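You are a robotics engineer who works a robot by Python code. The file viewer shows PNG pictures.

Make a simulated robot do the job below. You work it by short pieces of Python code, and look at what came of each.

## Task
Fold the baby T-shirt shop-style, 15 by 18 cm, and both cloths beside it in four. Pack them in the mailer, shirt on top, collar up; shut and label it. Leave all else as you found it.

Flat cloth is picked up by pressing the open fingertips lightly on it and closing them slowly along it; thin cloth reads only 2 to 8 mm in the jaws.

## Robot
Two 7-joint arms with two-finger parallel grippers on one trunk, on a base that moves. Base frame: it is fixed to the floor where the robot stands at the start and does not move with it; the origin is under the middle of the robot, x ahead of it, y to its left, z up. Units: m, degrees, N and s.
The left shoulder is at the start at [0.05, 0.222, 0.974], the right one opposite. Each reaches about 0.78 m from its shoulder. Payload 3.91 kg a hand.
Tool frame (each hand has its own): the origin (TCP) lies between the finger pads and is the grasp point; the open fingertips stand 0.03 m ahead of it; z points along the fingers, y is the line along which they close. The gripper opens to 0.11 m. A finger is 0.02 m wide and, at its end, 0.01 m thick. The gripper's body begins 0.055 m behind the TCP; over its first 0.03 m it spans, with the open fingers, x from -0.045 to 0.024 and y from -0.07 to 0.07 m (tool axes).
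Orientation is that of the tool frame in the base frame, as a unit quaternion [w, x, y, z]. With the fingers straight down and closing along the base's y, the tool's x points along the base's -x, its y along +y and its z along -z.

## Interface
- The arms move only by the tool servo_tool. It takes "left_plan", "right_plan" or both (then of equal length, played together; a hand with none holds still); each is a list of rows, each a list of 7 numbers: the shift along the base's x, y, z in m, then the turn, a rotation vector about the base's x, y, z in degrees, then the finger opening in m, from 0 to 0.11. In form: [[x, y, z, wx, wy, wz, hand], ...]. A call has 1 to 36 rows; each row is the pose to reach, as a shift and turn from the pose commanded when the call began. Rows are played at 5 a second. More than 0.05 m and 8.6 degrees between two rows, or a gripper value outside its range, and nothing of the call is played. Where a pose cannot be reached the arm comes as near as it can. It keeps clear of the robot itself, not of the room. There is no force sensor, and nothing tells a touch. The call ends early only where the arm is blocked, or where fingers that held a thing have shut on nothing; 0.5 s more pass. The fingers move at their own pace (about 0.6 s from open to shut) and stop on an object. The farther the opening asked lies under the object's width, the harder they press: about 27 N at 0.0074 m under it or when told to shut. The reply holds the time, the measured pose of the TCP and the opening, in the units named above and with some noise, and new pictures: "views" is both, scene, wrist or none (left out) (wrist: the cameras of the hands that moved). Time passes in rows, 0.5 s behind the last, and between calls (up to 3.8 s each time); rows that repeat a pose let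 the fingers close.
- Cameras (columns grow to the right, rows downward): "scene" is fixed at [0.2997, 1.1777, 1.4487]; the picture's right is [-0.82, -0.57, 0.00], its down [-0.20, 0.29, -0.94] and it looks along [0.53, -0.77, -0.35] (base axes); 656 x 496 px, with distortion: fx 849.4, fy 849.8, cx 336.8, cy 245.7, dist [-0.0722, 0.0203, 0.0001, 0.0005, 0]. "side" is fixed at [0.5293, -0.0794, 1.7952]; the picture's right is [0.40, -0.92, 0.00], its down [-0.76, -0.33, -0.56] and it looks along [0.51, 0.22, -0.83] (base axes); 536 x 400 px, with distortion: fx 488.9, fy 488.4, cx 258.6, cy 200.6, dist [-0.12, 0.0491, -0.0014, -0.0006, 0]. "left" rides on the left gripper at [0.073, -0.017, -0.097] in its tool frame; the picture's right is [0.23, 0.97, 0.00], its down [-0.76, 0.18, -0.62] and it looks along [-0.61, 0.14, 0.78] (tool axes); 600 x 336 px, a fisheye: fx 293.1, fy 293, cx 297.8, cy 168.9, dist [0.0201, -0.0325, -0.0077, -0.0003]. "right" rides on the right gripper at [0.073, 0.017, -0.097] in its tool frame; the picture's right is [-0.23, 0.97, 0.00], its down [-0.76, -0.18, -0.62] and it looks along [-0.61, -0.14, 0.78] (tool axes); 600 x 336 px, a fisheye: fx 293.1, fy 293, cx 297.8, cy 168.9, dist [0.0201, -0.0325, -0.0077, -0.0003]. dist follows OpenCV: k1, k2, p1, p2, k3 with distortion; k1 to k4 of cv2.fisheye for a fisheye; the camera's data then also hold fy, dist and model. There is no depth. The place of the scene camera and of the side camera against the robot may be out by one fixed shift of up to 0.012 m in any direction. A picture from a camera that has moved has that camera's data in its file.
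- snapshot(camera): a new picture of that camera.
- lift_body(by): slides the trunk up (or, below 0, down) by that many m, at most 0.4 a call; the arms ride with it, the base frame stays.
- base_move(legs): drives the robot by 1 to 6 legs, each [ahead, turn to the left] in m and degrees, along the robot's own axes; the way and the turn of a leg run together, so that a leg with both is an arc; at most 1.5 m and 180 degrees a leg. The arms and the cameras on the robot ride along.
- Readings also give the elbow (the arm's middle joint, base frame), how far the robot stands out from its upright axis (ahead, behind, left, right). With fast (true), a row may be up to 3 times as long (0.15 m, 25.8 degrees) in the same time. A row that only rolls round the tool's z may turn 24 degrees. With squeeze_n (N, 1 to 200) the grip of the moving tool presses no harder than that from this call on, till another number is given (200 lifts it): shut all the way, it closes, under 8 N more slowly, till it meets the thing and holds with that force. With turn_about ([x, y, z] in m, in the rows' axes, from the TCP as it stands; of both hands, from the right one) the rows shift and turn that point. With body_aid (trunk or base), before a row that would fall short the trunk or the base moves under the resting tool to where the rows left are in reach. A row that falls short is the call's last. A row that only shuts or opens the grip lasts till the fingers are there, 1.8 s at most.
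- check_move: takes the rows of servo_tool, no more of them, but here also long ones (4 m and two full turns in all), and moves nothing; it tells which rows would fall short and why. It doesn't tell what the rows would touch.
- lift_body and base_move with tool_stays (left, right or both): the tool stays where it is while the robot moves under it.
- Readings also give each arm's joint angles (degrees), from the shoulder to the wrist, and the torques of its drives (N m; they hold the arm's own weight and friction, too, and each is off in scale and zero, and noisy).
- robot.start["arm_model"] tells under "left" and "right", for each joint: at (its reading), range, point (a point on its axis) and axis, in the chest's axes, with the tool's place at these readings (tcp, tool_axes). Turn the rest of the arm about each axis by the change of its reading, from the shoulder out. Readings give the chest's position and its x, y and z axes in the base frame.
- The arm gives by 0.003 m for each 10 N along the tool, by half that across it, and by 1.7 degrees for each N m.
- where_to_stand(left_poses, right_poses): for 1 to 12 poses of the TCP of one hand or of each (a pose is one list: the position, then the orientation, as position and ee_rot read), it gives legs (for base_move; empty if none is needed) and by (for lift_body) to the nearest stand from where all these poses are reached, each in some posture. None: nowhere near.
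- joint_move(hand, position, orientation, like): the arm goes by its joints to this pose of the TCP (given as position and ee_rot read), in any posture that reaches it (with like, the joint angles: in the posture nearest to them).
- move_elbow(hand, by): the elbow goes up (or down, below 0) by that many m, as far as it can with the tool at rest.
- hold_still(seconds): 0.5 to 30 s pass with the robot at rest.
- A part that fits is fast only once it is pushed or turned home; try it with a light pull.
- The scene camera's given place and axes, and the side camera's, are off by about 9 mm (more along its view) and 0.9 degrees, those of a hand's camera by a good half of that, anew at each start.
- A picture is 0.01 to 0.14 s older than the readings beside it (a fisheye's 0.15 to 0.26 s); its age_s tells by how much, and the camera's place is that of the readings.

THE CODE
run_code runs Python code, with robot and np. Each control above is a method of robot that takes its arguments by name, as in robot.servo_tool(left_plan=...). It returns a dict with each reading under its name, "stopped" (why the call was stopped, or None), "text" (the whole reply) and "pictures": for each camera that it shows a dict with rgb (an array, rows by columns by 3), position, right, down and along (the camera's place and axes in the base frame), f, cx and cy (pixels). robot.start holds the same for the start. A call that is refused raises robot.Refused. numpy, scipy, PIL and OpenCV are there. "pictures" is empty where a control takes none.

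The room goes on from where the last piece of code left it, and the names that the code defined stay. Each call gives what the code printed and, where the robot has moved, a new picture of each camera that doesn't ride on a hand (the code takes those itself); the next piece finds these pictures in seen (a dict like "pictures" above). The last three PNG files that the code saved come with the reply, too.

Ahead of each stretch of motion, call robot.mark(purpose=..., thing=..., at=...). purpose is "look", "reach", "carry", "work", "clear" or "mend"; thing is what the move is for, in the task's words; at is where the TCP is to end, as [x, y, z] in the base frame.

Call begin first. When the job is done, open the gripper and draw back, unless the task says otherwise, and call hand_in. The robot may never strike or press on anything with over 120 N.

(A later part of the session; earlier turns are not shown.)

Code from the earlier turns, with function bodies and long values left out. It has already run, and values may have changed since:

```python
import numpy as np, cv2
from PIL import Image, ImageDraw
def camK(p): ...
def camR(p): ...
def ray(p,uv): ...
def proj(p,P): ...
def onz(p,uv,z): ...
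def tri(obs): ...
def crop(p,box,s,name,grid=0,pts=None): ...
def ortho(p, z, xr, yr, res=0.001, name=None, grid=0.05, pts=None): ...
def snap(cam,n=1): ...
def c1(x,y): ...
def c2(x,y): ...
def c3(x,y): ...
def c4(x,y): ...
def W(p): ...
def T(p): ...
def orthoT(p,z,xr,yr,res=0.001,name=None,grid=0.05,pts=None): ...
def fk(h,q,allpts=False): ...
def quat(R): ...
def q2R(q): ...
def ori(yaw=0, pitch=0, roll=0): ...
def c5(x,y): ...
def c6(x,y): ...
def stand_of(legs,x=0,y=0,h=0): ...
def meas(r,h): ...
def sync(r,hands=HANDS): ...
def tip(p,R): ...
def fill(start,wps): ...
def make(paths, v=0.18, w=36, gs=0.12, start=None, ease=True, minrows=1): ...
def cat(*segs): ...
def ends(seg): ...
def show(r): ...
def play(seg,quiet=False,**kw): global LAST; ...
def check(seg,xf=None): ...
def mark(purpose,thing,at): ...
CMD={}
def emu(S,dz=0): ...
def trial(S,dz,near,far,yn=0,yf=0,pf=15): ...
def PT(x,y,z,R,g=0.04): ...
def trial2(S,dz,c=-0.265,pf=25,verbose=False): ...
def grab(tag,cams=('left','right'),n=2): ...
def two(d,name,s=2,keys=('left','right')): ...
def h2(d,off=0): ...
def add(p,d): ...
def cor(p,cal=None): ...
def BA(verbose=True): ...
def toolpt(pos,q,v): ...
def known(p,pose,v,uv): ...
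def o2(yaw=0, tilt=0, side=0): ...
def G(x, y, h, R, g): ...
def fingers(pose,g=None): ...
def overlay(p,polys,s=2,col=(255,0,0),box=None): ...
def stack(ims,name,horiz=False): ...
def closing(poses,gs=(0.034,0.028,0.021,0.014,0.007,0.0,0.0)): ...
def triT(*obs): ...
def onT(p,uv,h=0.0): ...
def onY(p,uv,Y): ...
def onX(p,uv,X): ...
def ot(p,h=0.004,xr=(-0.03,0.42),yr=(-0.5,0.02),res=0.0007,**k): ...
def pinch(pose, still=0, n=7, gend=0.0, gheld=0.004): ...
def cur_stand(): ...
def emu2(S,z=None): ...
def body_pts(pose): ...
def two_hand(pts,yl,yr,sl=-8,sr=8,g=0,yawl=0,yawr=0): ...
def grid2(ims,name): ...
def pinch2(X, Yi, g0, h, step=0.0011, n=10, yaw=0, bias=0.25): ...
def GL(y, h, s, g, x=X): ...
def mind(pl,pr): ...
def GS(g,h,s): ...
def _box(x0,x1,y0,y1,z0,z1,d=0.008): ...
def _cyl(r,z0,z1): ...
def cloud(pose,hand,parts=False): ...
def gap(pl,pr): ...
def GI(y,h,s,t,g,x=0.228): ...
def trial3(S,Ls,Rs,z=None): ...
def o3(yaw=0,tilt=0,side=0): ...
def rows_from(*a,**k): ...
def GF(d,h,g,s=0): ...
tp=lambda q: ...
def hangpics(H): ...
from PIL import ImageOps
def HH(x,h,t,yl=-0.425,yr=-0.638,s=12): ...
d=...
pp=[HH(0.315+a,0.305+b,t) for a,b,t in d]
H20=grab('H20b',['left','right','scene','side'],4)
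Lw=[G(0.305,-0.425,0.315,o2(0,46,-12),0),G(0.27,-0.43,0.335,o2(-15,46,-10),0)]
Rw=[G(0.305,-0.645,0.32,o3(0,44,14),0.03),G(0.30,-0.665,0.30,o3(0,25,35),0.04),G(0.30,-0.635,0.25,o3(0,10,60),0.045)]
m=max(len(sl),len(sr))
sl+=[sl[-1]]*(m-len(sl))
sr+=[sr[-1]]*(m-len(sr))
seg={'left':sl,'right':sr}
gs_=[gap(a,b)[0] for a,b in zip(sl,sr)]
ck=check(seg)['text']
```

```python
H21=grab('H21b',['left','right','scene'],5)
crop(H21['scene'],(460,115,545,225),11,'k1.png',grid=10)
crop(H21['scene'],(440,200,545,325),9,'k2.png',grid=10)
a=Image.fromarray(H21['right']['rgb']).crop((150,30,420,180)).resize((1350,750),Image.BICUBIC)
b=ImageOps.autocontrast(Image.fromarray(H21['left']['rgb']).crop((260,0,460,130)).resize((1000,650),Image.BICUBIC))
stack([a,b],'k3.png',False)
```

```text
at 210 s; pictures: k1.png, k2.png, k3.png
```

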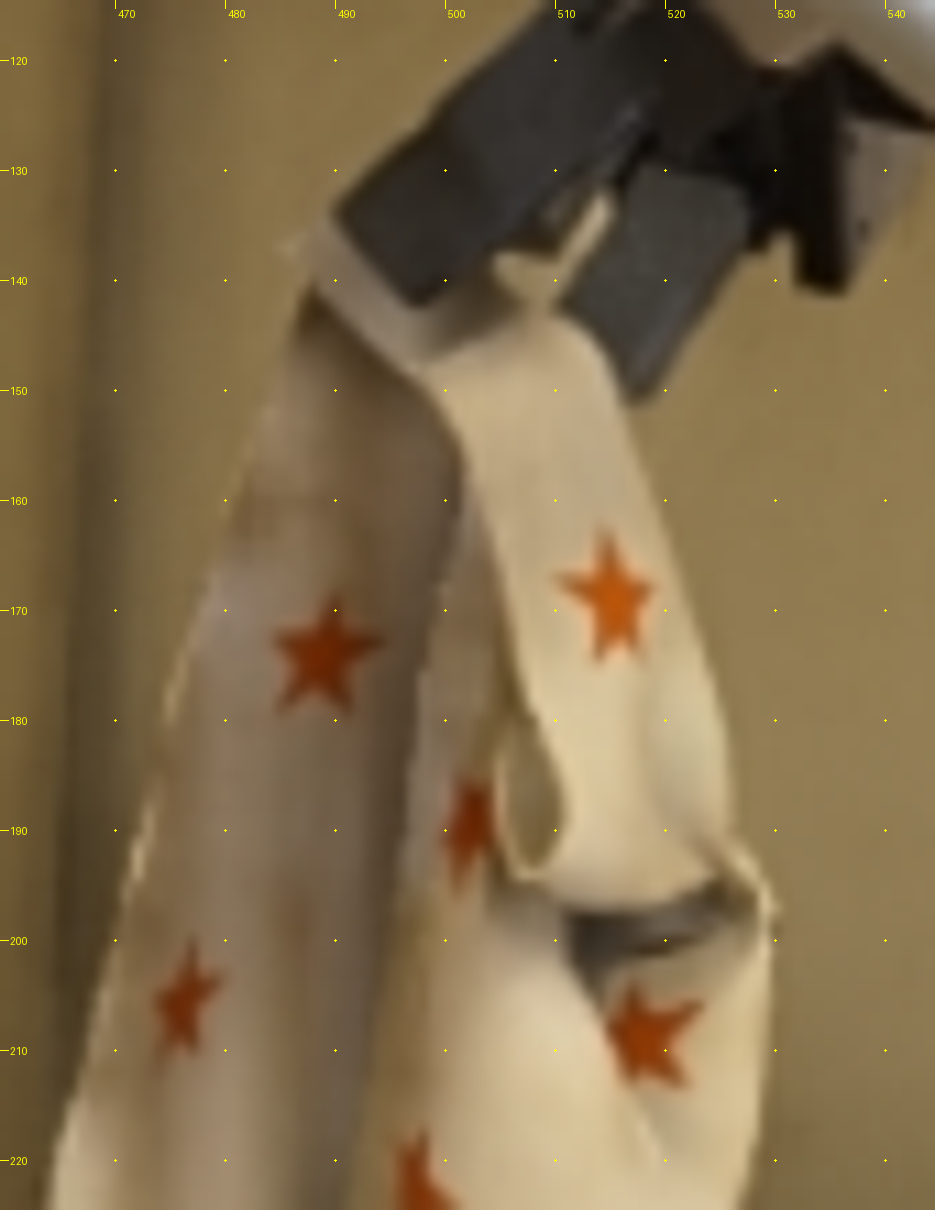

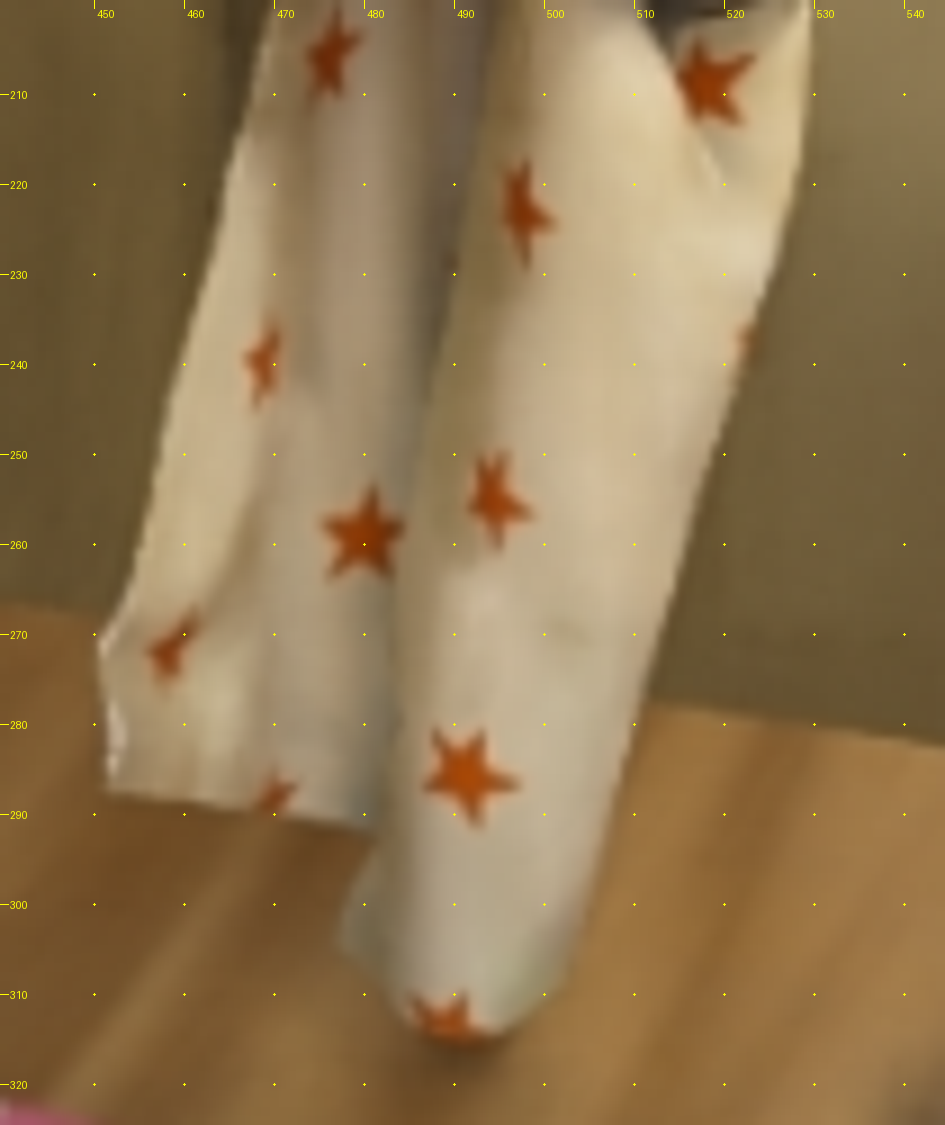

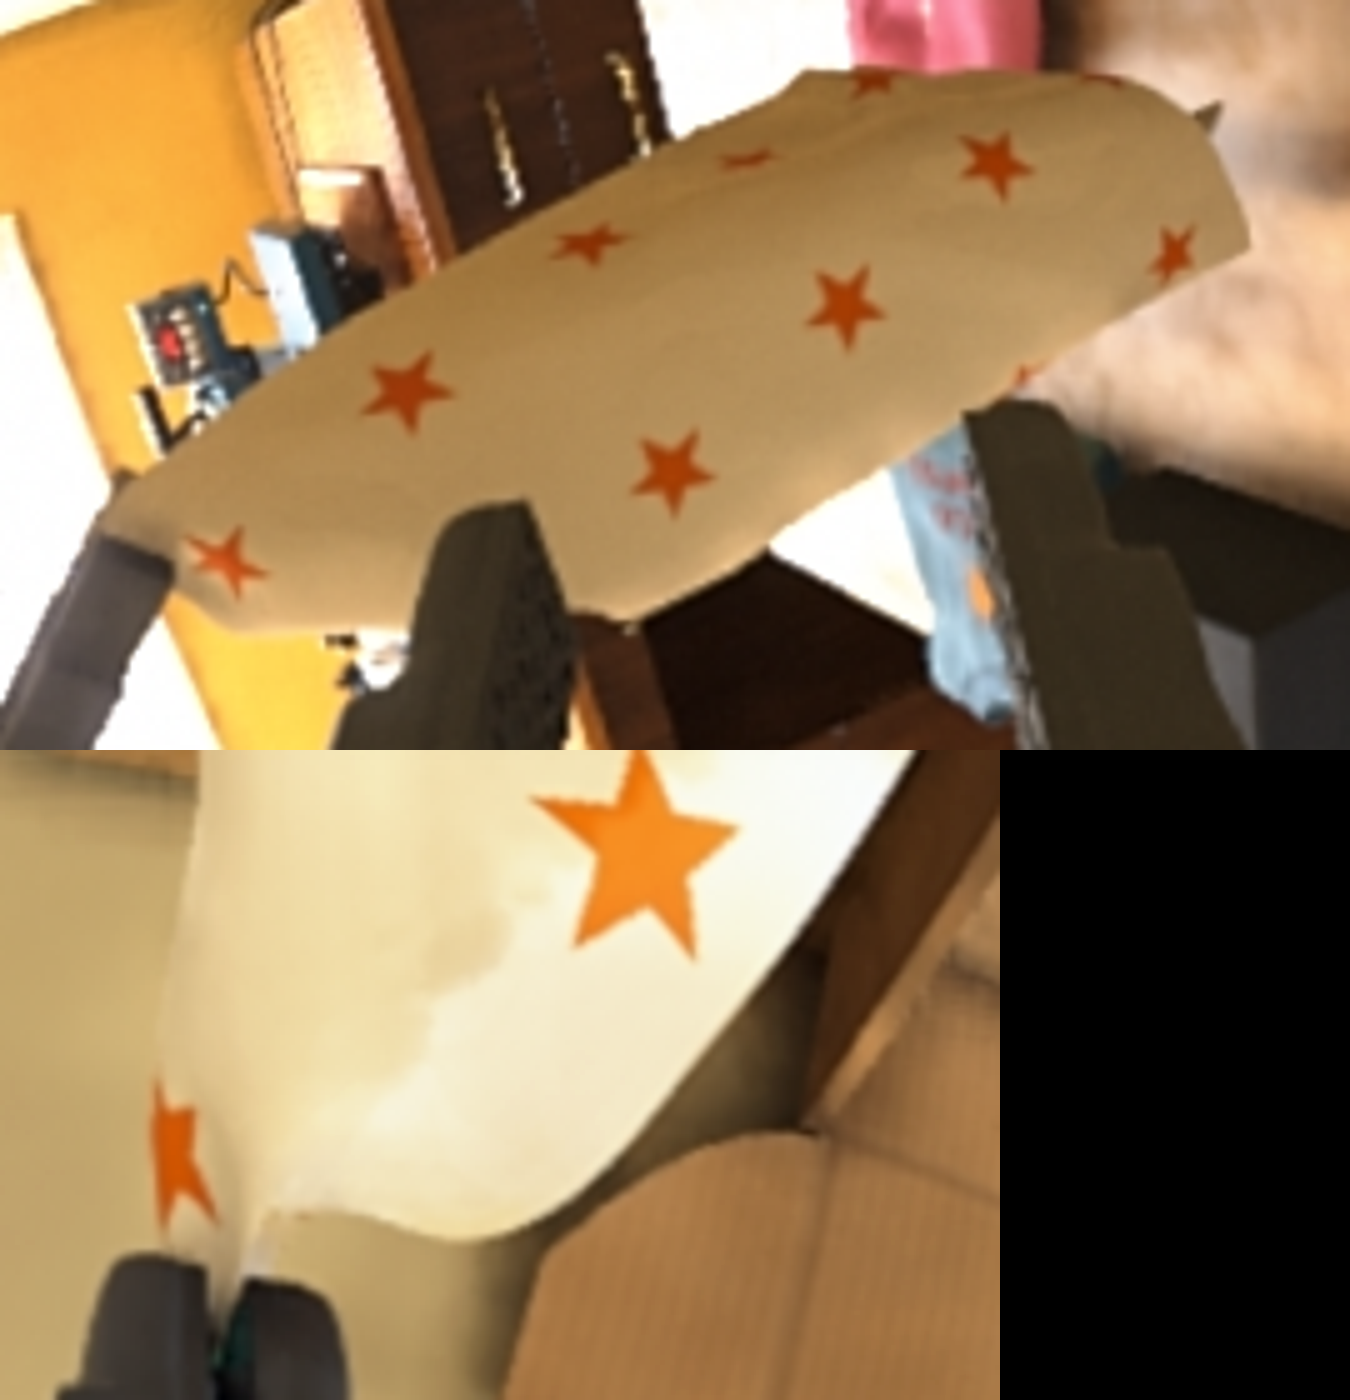

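```python
R_,S_=H21['right'],H21['scene']
def rp(x,y): return (150+x/5-0.5,30+y/5-0.5)
for nm,a,b in [('C2',rp(800,72),(451.5,287.5)),('C2?',rp(695,130),(451,271)),('C3',rp(1222,102),(477,304)),('s4',rp(405,393),(488.7,174)),('s3',rp(590,243),(476,206)),('s2',rp(745,160),(469,240)),('s1',rp(873,80),(458,272)),('low',rp(1248,245),(497,313)),('r2',rp(995,165),(479.5,259))]:
    print(nm,triT((R_,a),(S_,b)))
for nm,b in (('flap edge1',(497,180)),('flap edge2',(490,230)),('flap edge3',(483,265)),('C3',(477,304))):
    print(nm,[onY(S_,b,y) for y in (-0.40,-0.44)])
print(T(R_['position']))
```

```text
C2 (array([ 0.3117, -0.3315,  0.8752]), array([3.2, 3.2]))
C2? (array([ 0.3048, -0.3159,  0.911 ]), array([1.1, 1.1]))
C3 (array([ 0.2907, -0.4448,  0.8011]), array([1.1, 1.1]))
s4 (array([ 0.281 , -0.4371,  1.0509]), array([0.5, 0.5]))
s3 (array([ 0.2977, -0.4257,  0.9943]), array([0.4, 0.4]))
s2 (array([ 0.302 , -0.404 ,  0.9379]), array([0.3, 0.3]))
s1 (array([ 0.3129, -0.3856,  0.8825]), array([0.7, 0.7]))
low (array([ 0.2474, -0.4392,  0.7934]), array([4.7, 4.7]))
r2 (array([ 0.291 , -0.4473,  0.8887]), array([1.4, 1.4]))
flap edge1 [array([ 0.2574, -0.4   ,  1.0524]), array([ 0.2671, -0.44  ,  1.0411])]
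flap edge2 [array([ 0.2645, -0.4   ,  0.9627]), array([ 0.2744, -0.44  ,  0.9488])]
flap edge3 [array([ 0.2733, -0.4   ,  0.8969]), array([ 0.2835, -0.44  ,  0.881 ])]
C3 [array([ 0.2802, -0.4   ,  0.8213]), array([ 0.2905, -0.44  ,  0.8032])]
[ 0.3487 -0.7633  1.1109]
at 210 s; pictures: none, as the robot has not moved
```

```python
Lw=[G(0.255,-0.51,0.345,o2(-38,46,-8),0),G(0.24,-0.60,0.335,o2(-62,44,-5),0),G(0.24,-0.595,0.30,o2(-64,42,-5),0),G(0.24,-0.53,0.245,o2(-58,40,-6),0),G(0.245,-0.44,0.17,o2(-40,34,-10),0),G(0.255,-0.36,0.10,o2(-20,25,-16),0)]
sl=make({'left':Lw},v=0.14,w=30)['left']
n1=len(sl)
sr1=make({'right':[G(0.28,-0.70,0.22,o3(0,8,35),0.04),G(0.27,-0.77,0.15,o3(0,5,10),0.036)]},v=0.2,w=40)['right']
sr2=make({'right':[G(0.30,-0.70,0.12,o3(0,0,4),0.036),G(0.31,-0.63,0.09,o3(0,0,0),0.036)]},v=0.15,w=40,start={'right':sr1[-1]})['right']
sr=sr1+[sr1[-1]]*(n1-len(sr1)-len(sr2))+sr2
seg={'left':sl,'right':sr}
gs_=[gap(a,b)[0] for a,b in zip(sl,sr)]; ck=check(seg)['text']; print(n1,len(sr),gs_,ck)
```

```text
21 21 [0.1827, 0.1834, 0.1854, 0.1875, 0.1778, 0.1654, 0.1527, 0.1411, 0.137, 0.1358, 0.1509, 0.1736, 0.1953, 0.2173, 0.228, 0.2265, 0.2248, 0.2224, 0.2157, 0.2056, 0.2002] every row is in reach
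at 210 s; pictures: scene, side
```

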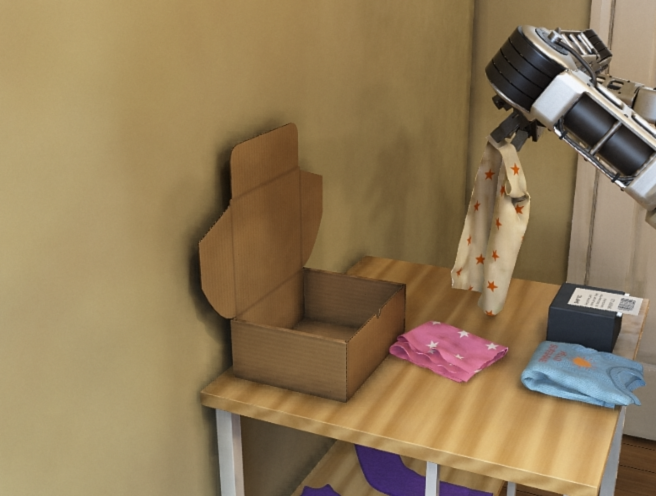

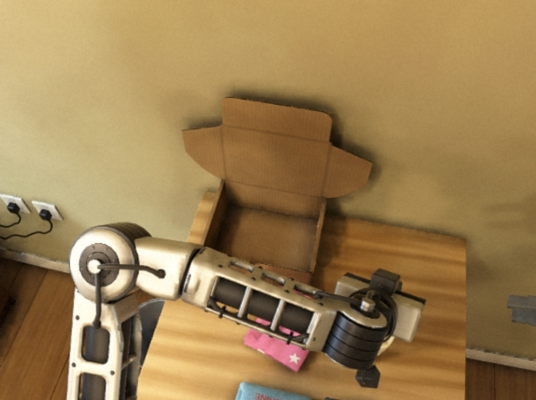

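```python
mark('mend','cream cloth',[0.245,-0.35,0.915])
print([tp(q).round(3).tolist() for q in sl[:10]])
k=int(np.argmin([tp(q)[1] for q in sl]))+1
r=play({'left':sl[:k],'right':sr[:k]})
H22=grab('H22',['left','right','scene','side'],2)
hangpics(H22)
```

```text
[[0.268, -0.44, 1.125], [0.264, -0.46, 1.129], [0.26, -0.481, 1.131], [0.256, -0.502, 1.132], [0.252, -0.526, 1.132], [0.248, -0.554, 1.131], [0.244, -0.581, 1.128], [0.241, -0.598, 1.124], [0.24, -0.599, 1.11], [0.24, -0.592, 1.08]]
left tcp [ 0.232  -0.5802  1.1311] tip [ 0.2397 -0.5993  1.1093] err mm [-0.4 -0.6 -0.3] 0.2deg grip 0.0026 q [113.9, 6.9, -91.5, 79.3, 94.0, -56.2, 35.4] tau [9.47, 0.84, 3.29, -2.47, 0.04, 0.38, -0.18]
right tcp [ 0.2671 -0.7753  0.9639] tip [ 0.2697 -0.7702  0.9345] err mm [-0.3 -0.1 -0.3] 0.2deg grip 0.0376 q [97.7, 33.6, -99.8, 44.0, -71.3, 87.1, -7.9] tau [9.42, 0.57, 2.45, 0.27, -0.01, 0.04, 0.0]
t 212.6 stopped None chest [-0.2091 -0.2994  1.1125]
at 218 s; pictures: scene, side, k1.png, k2.png
```

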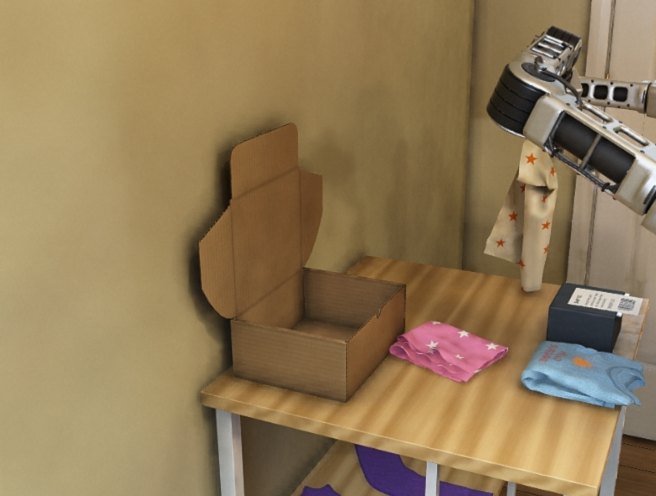

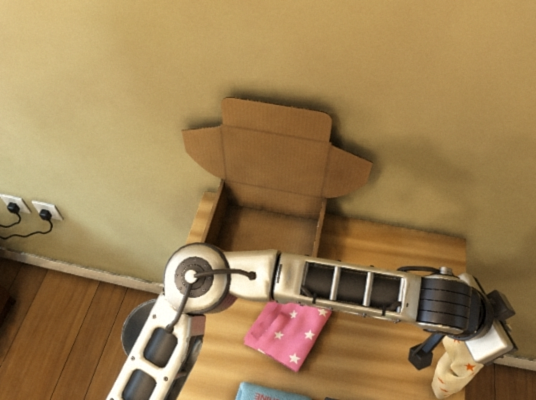

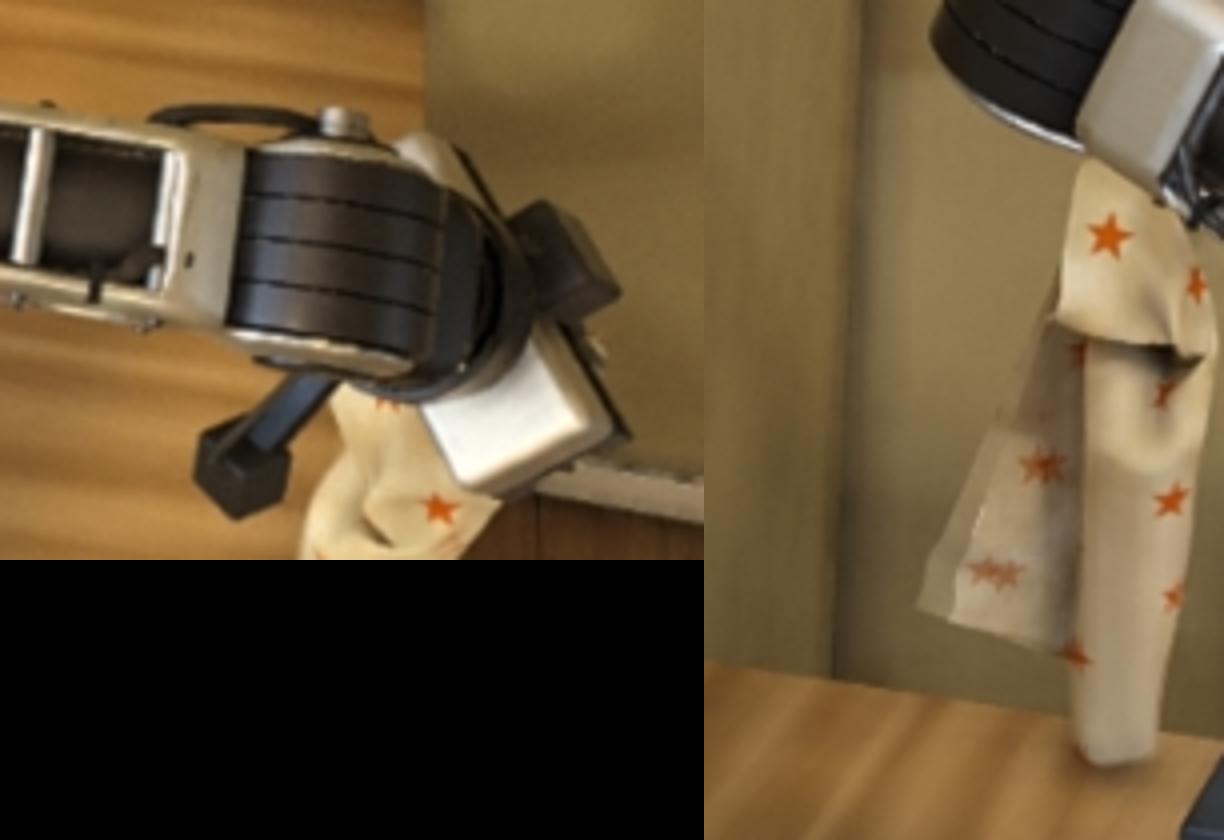

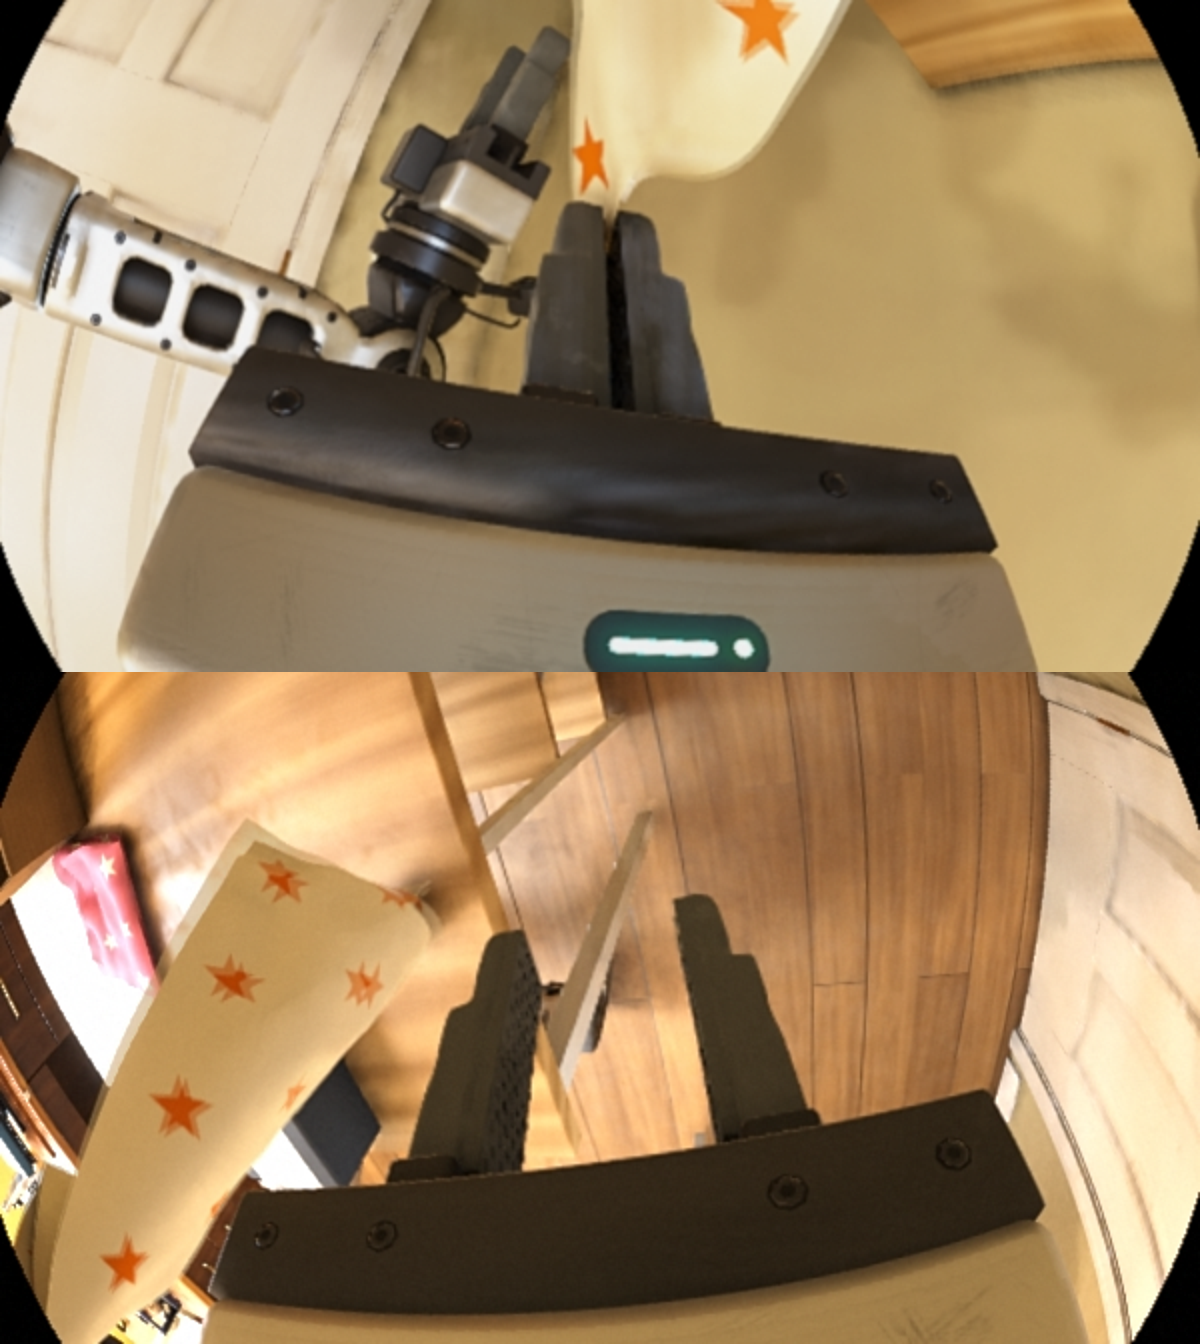

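```python
r=play({'left':sl[k:],'right':sr[k:]})
H23=grab('H23',['left','right','scene','side'],1)
two(H23,'k2.png',2)
a=ot(H23['right'],0.004,(0.16,0.42),(-0.68,-0.40),0.0004,grid=0.02)
b=ot(H23['side'],0.004,(0.16,0.42),(-0.68,-0.40),0.0004,grid=0.02)
grid2([a,b],'k1.png')
crop(H23['scene'],(420,230,570,350),8,'k3.png',grid=10)
```

```text
left tcp [ 0.2456 -0.3486  0.9113] tip [ 0.2549 -0.3598  0.8851] err mm [-0.1  0.1 -0.7] 0.3deg grip 0.0026 q [102.5, 41.7, -111.6, 119.3, 67.5, -54.4, 88.0] tau [8.16, -1.49, 3.65, -0.55, 0.02, 0.14, -0.13]
right tcp [ 0.3098 -0.63    0.8988] tip [ 0.3098 -0.6301  0.8688] err mm [-0.2  0.  -0.2] 0.2deg grip 0.0376 q [94.4, 15.7, -107.1, 48.4, -76.2, 81.1, 13.2] tau [9.92, 0.54, 2.05, -0.57, -0.21, -0.02, -0.09]
t 222.4 stopped None chest [-0.2091 -0.2994  1.1124]
at 223 s; pictures: scene, side, k2.png, k1.png, k3.png
```

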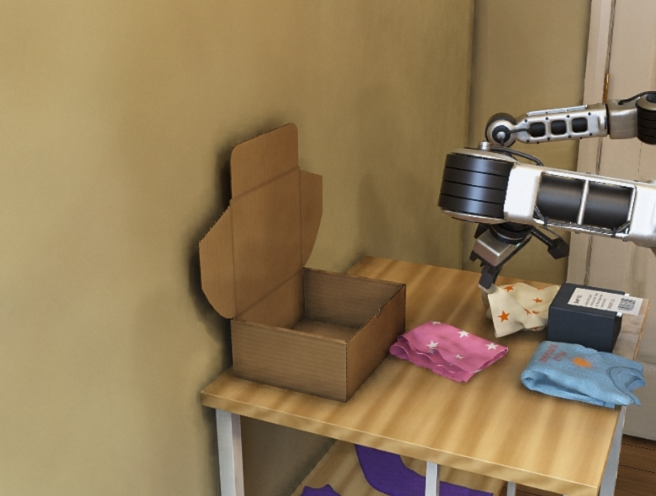

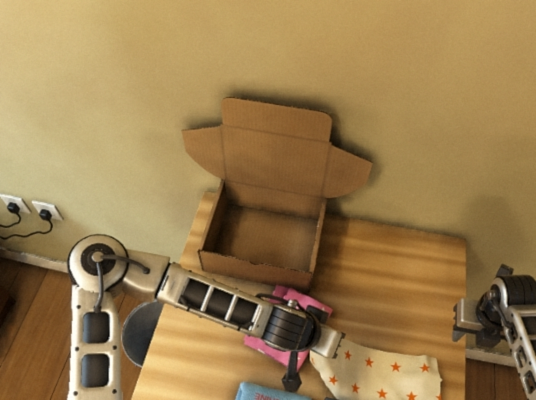

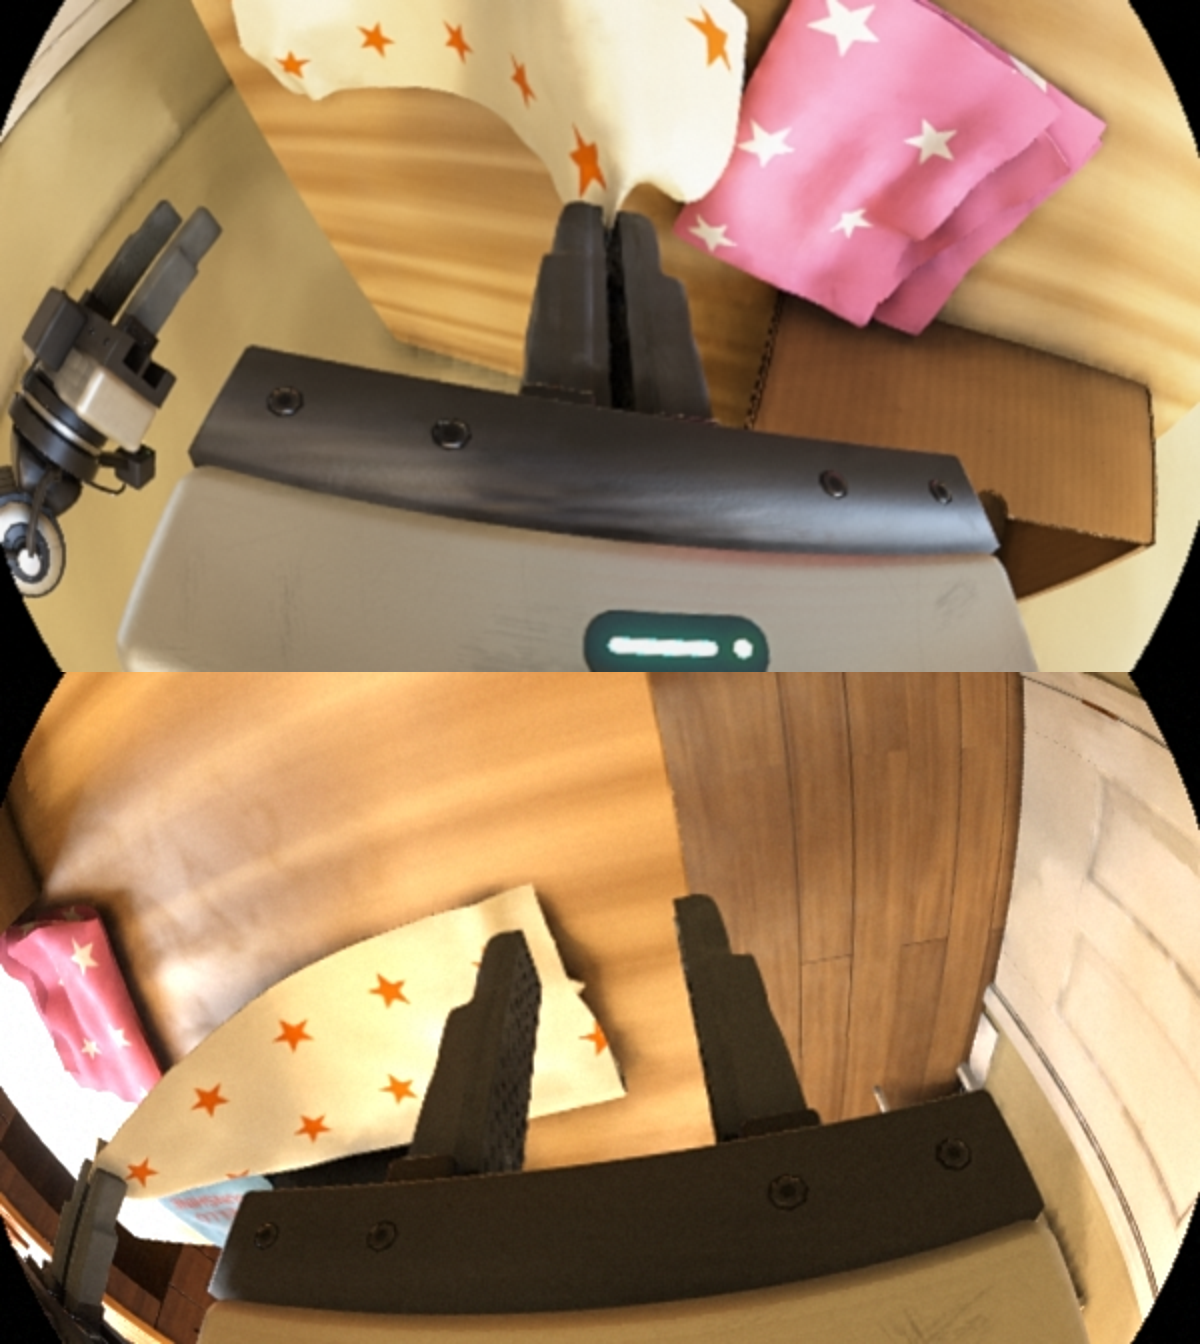

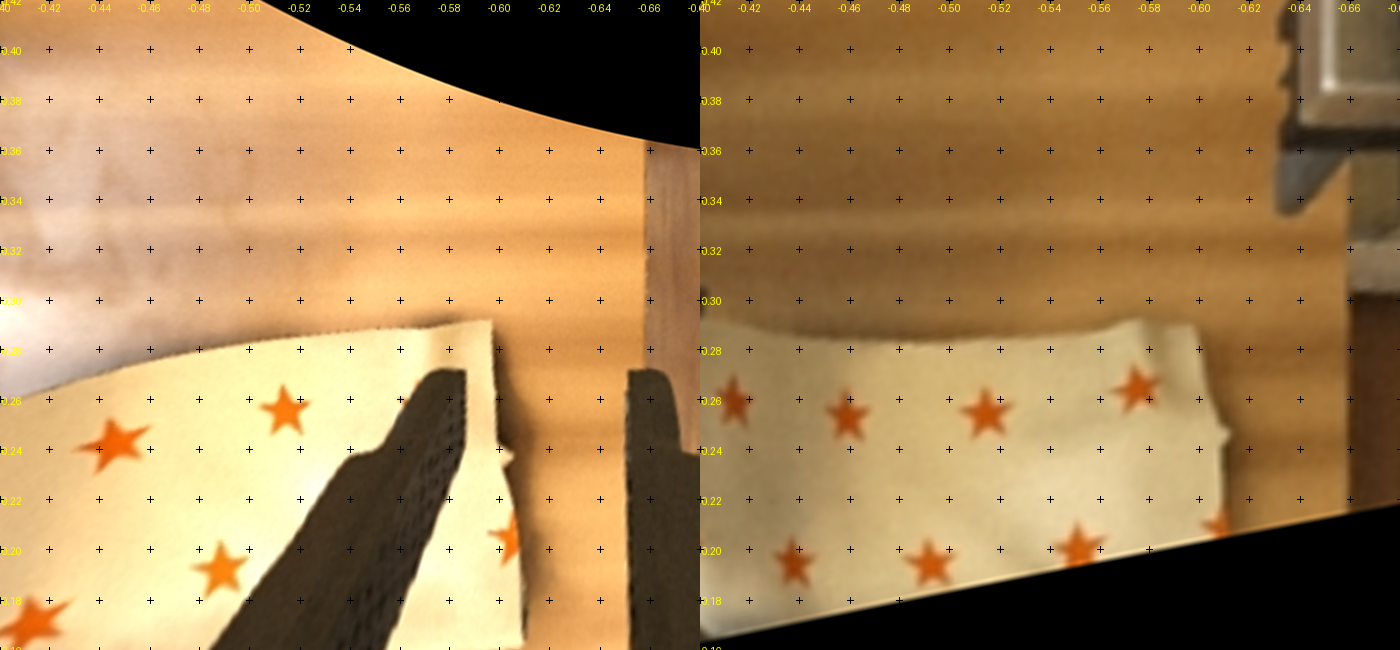

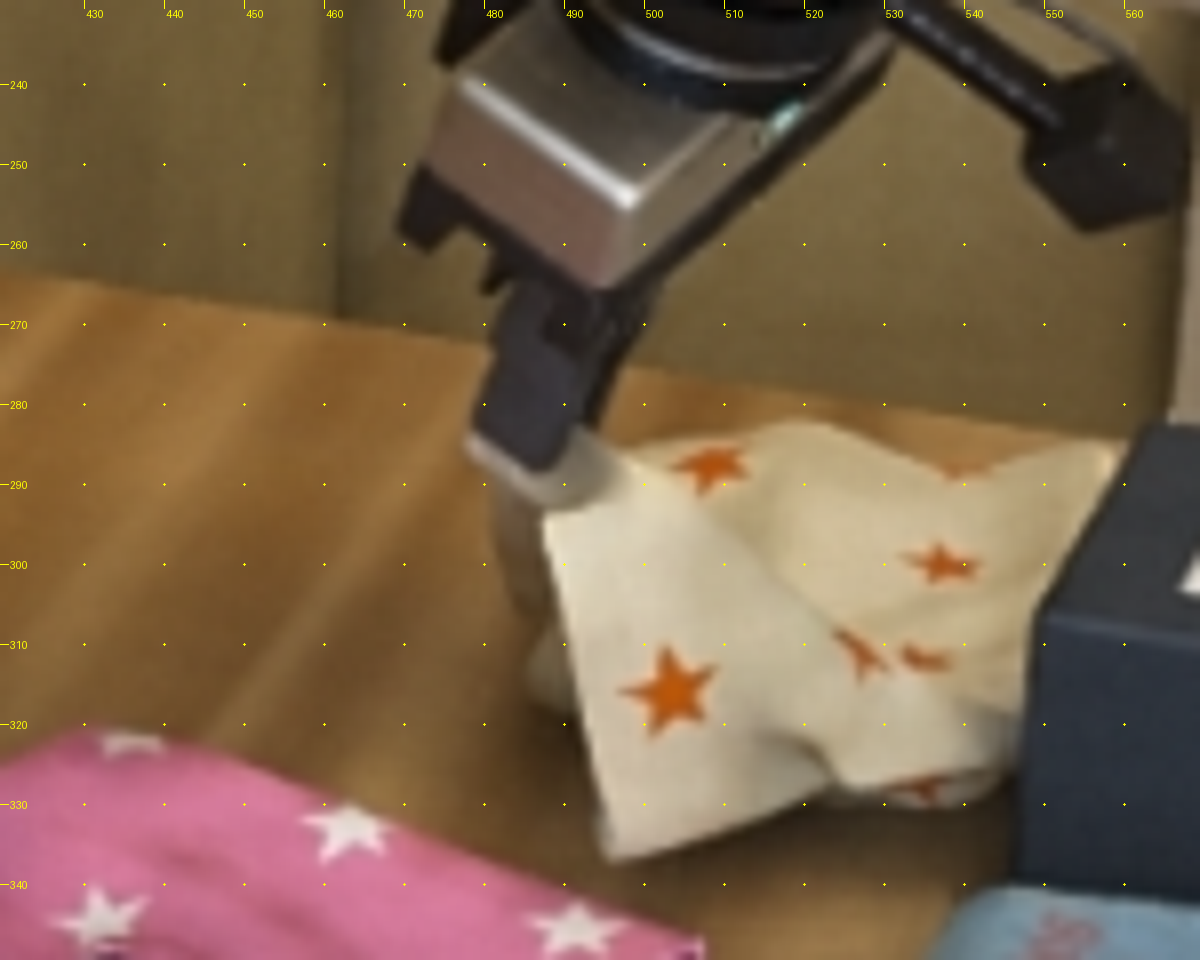

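```python
print({h:(CMD[h][0].round(4),CMD[h][2]) for h in CMD})
H24=grab('H24',['left','right','side'],2)
print('C2',triT((H24['right'],(266,106)),(H24['side'],(436.5,357.5))))
gr=G(0.2775,-0.5675,0.0005,o3(1),0.036)
a=overlay(H24['right'],fingers(gr),5,box=(160,80,340,230)); b=overlay(H24['side'],fingers(gr),9,box=(370,335,460,400))
stack([a,b],'o1.png',True)
```

```text
{'left': (array([ 0.2456, -0.3486,  0.912 ]), 0.0), 'right': (array([ 0.31 , -0.63 ,  0.899]), 0.036)}
C2 (array([ 0.2912, -0.5978,  0.7836]), array([1., 1.]))
at 223 s; pictures: o1.png
```

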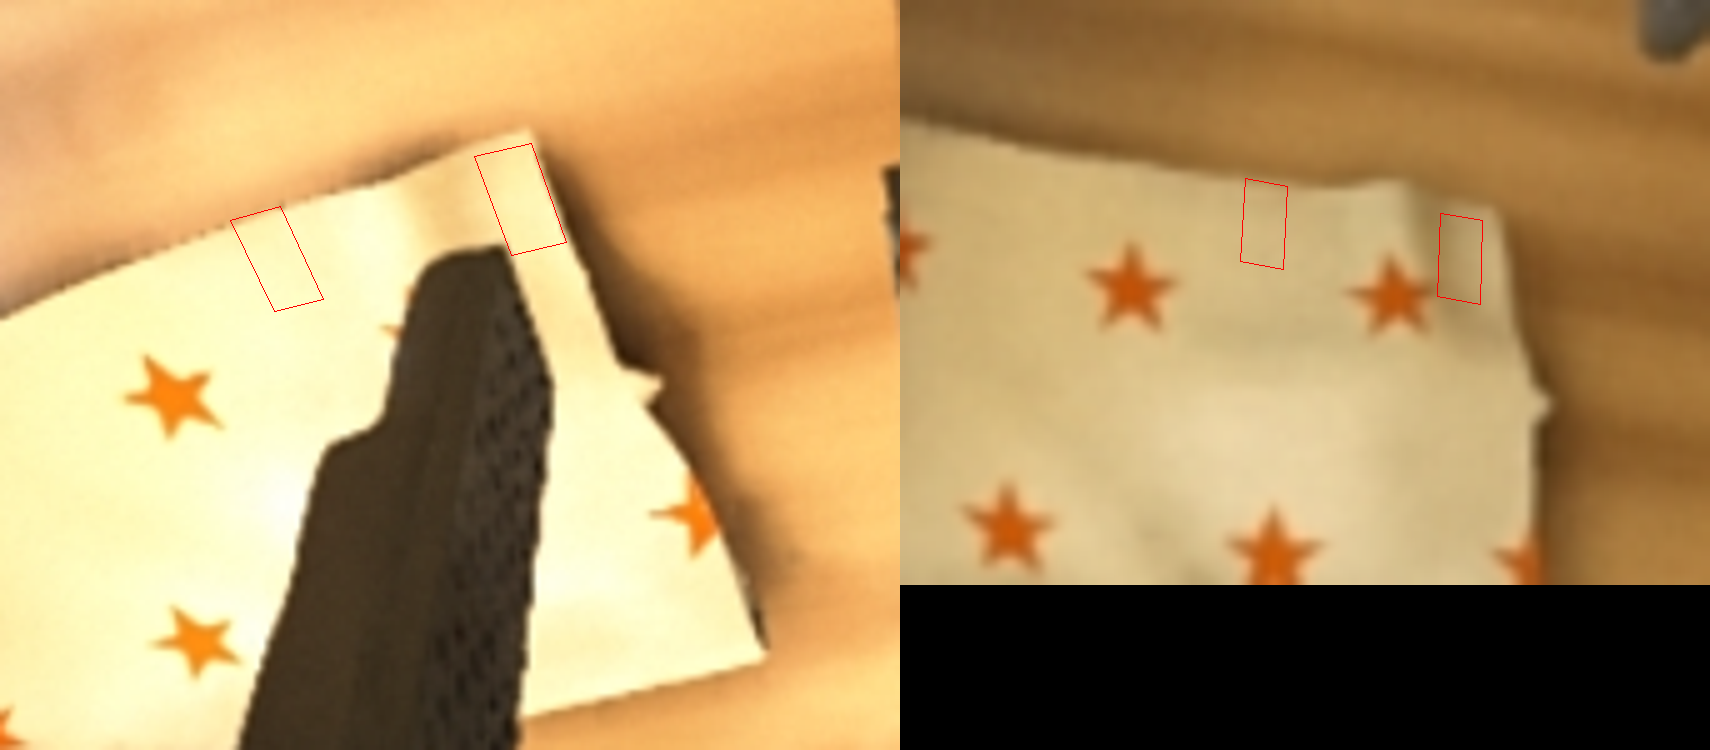

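```python
Rr=o3(1); gr=G(0.277,-0.5675,0.0005,Rr,0.036)
Rp=make({'right':[G(0.285,-0.58,0.045,Rr,0.036),G(0.277,-0.5675,0.013,Rr,0.036)]},v=0.15)['right']+[G(0.277,-0.5675,0.004,Rr,0.036),gr,gr]+pinch(gr,-1,9)
seg={'right':Rp}
gs_=[gap(CMD['left'],b)[0] for b in Rp]; ck=check(seg)['text']; print(min(gs_),ck)
if min(gs_)>0.02 and ck.startswith('every'):
    mark('mend','cream cloth',[0.277,-0.552,0.81])
    r=play(seg)
    H25=grab('H25',['left','right'],1)
    two(H25,'k2.png',2)
```

```text
0.1202 every row is in reach
left tcp [ 0.2452 -0.3489  0.9122] tip [ 0.2546 -0.3601  0.886 ] err mm [-0.4 -0.3  0.2] 0.4deg grip 0.0026 q [102.6, 41.7, -111.6, 119.3, 67.6, -54.4, 87.9] tau [8.12, -1.09, 2.98, -0.85, -0.05, 0.17, -0.07]
right tcp [ 0.2769 -0.5525  0.8123] tip [ 0.277  -0.5525  0.7823] err mm [ 0.2 -1.   2.8] 0.2deg grip 0.0088 q [87.9, 14.6, -110.2, 63.2, -82.1, 70.5, 28.6] tau [7.01, 0.05, 2.02, 0.35, 0.06, -0.01, -0.08]
t 226.5 stopped None chest [-0.2095 -0.2993  1.1124]
at 227 s; pictures: scene, side, k2.png
```

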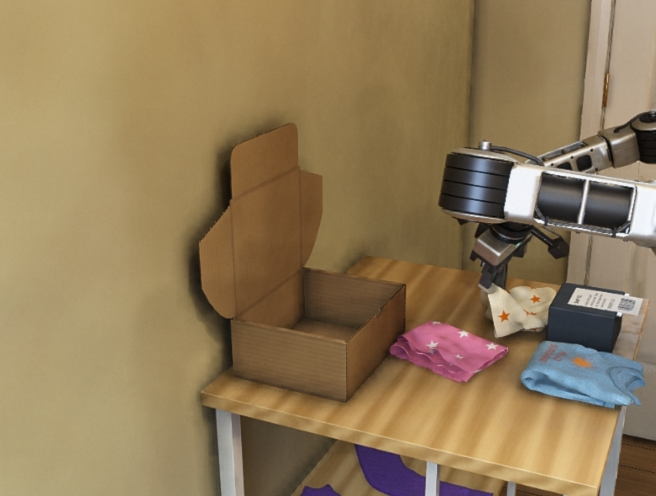

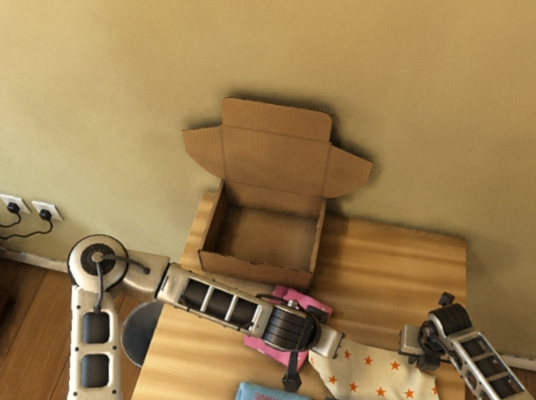

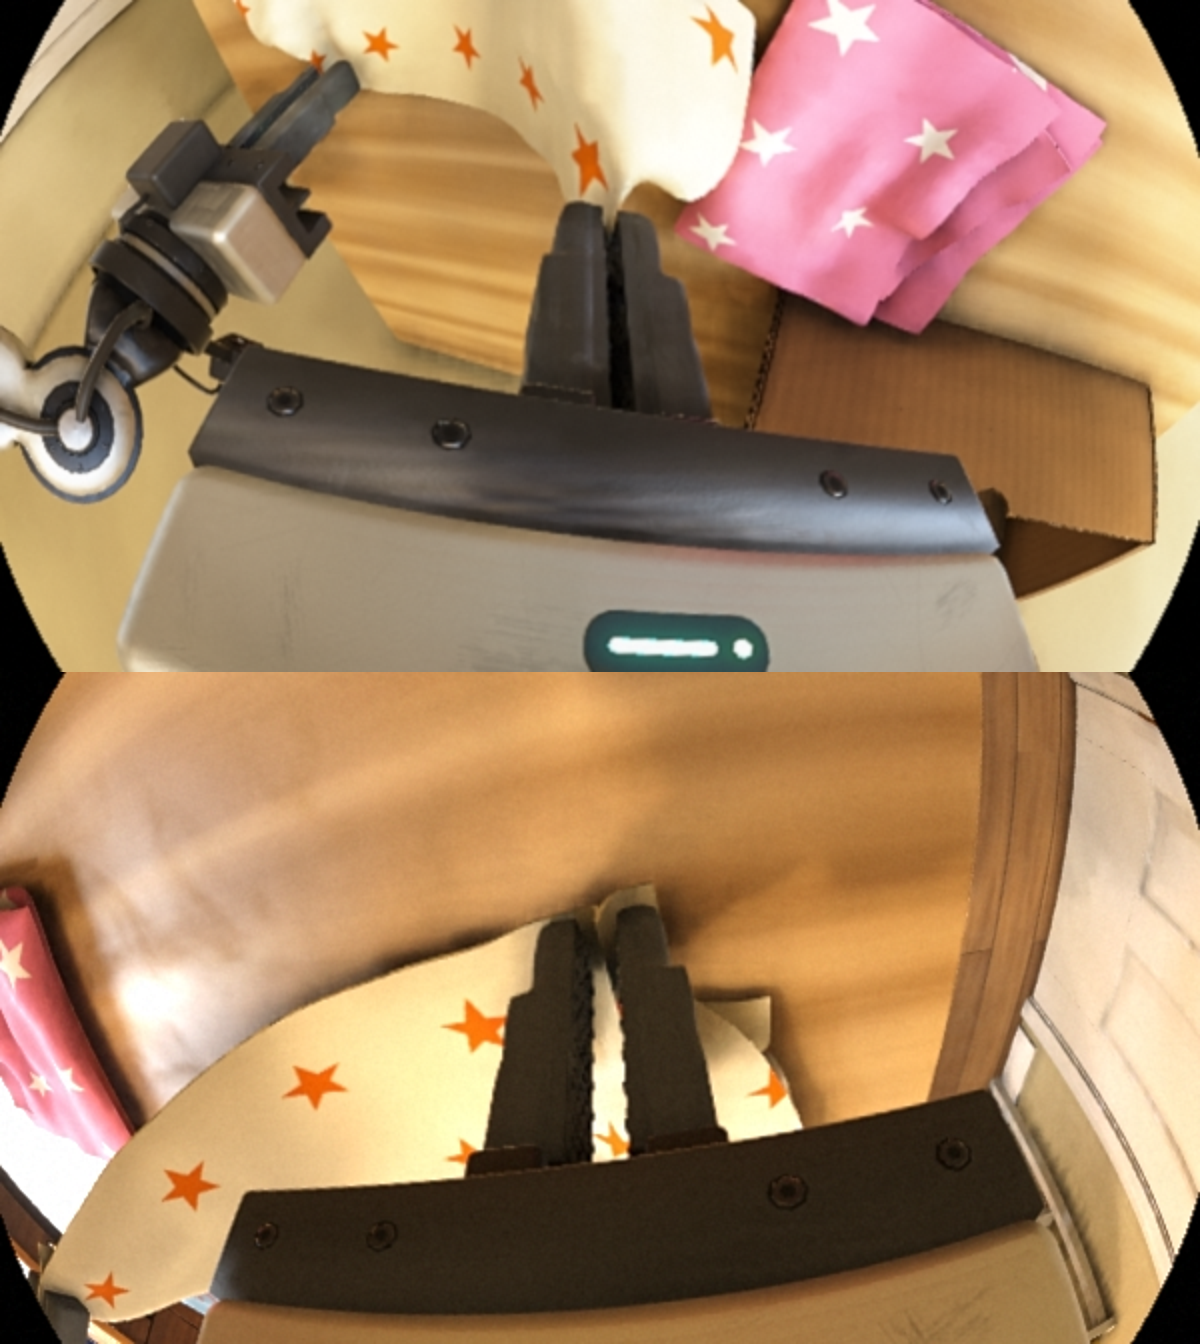

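```python
seg={'right':[G(0.277,-0.5515,0.004,Rr,0),G(0.277,-0.5515,0.008,Rr,0),G(0.276,-0.55,0.02,o3(3,2,0),0),G(0.275,-0.548,0.04,o3(7,6,0),0)]}
print(check(seg)['text'])
r=play(seg)
H26=grab('H26',['left','right'],1)
two(H26,'k2.png',2)
```

```text
every row is in reach
left tcp [ 0.2457 -0.3488  0.912 ] tip [ 0.2551 -0.36    0.8858] err mm [ 0.1 -0.2  0. ] 0.3deg grip 0.0026 q [102.6, 41.7, -111.6, 119.3, 67.6, -54.4, 87.9] tau [7.83, -1.22, 3.21, -0.57, -0.04, 0.14, -0.07]
right tcp [ 0.272  -0.5482  0.8503] tip [ 0.2749 -0.5479  0.8204] err mm [0.1 0.2 0.4] 0.4deg grip 0.0026 q [93.0, 19.9, -109.4, 74.8, -85.1, 68.1, 29.5] tau [8.56, 0.87, 3.67, -0.13, -0.23, -0.02, -0.08]
t 227.9 stopped None chest [-0.209  -0.2993  1.1123]
at 228 s; pictures: scene, side, k2.png
```

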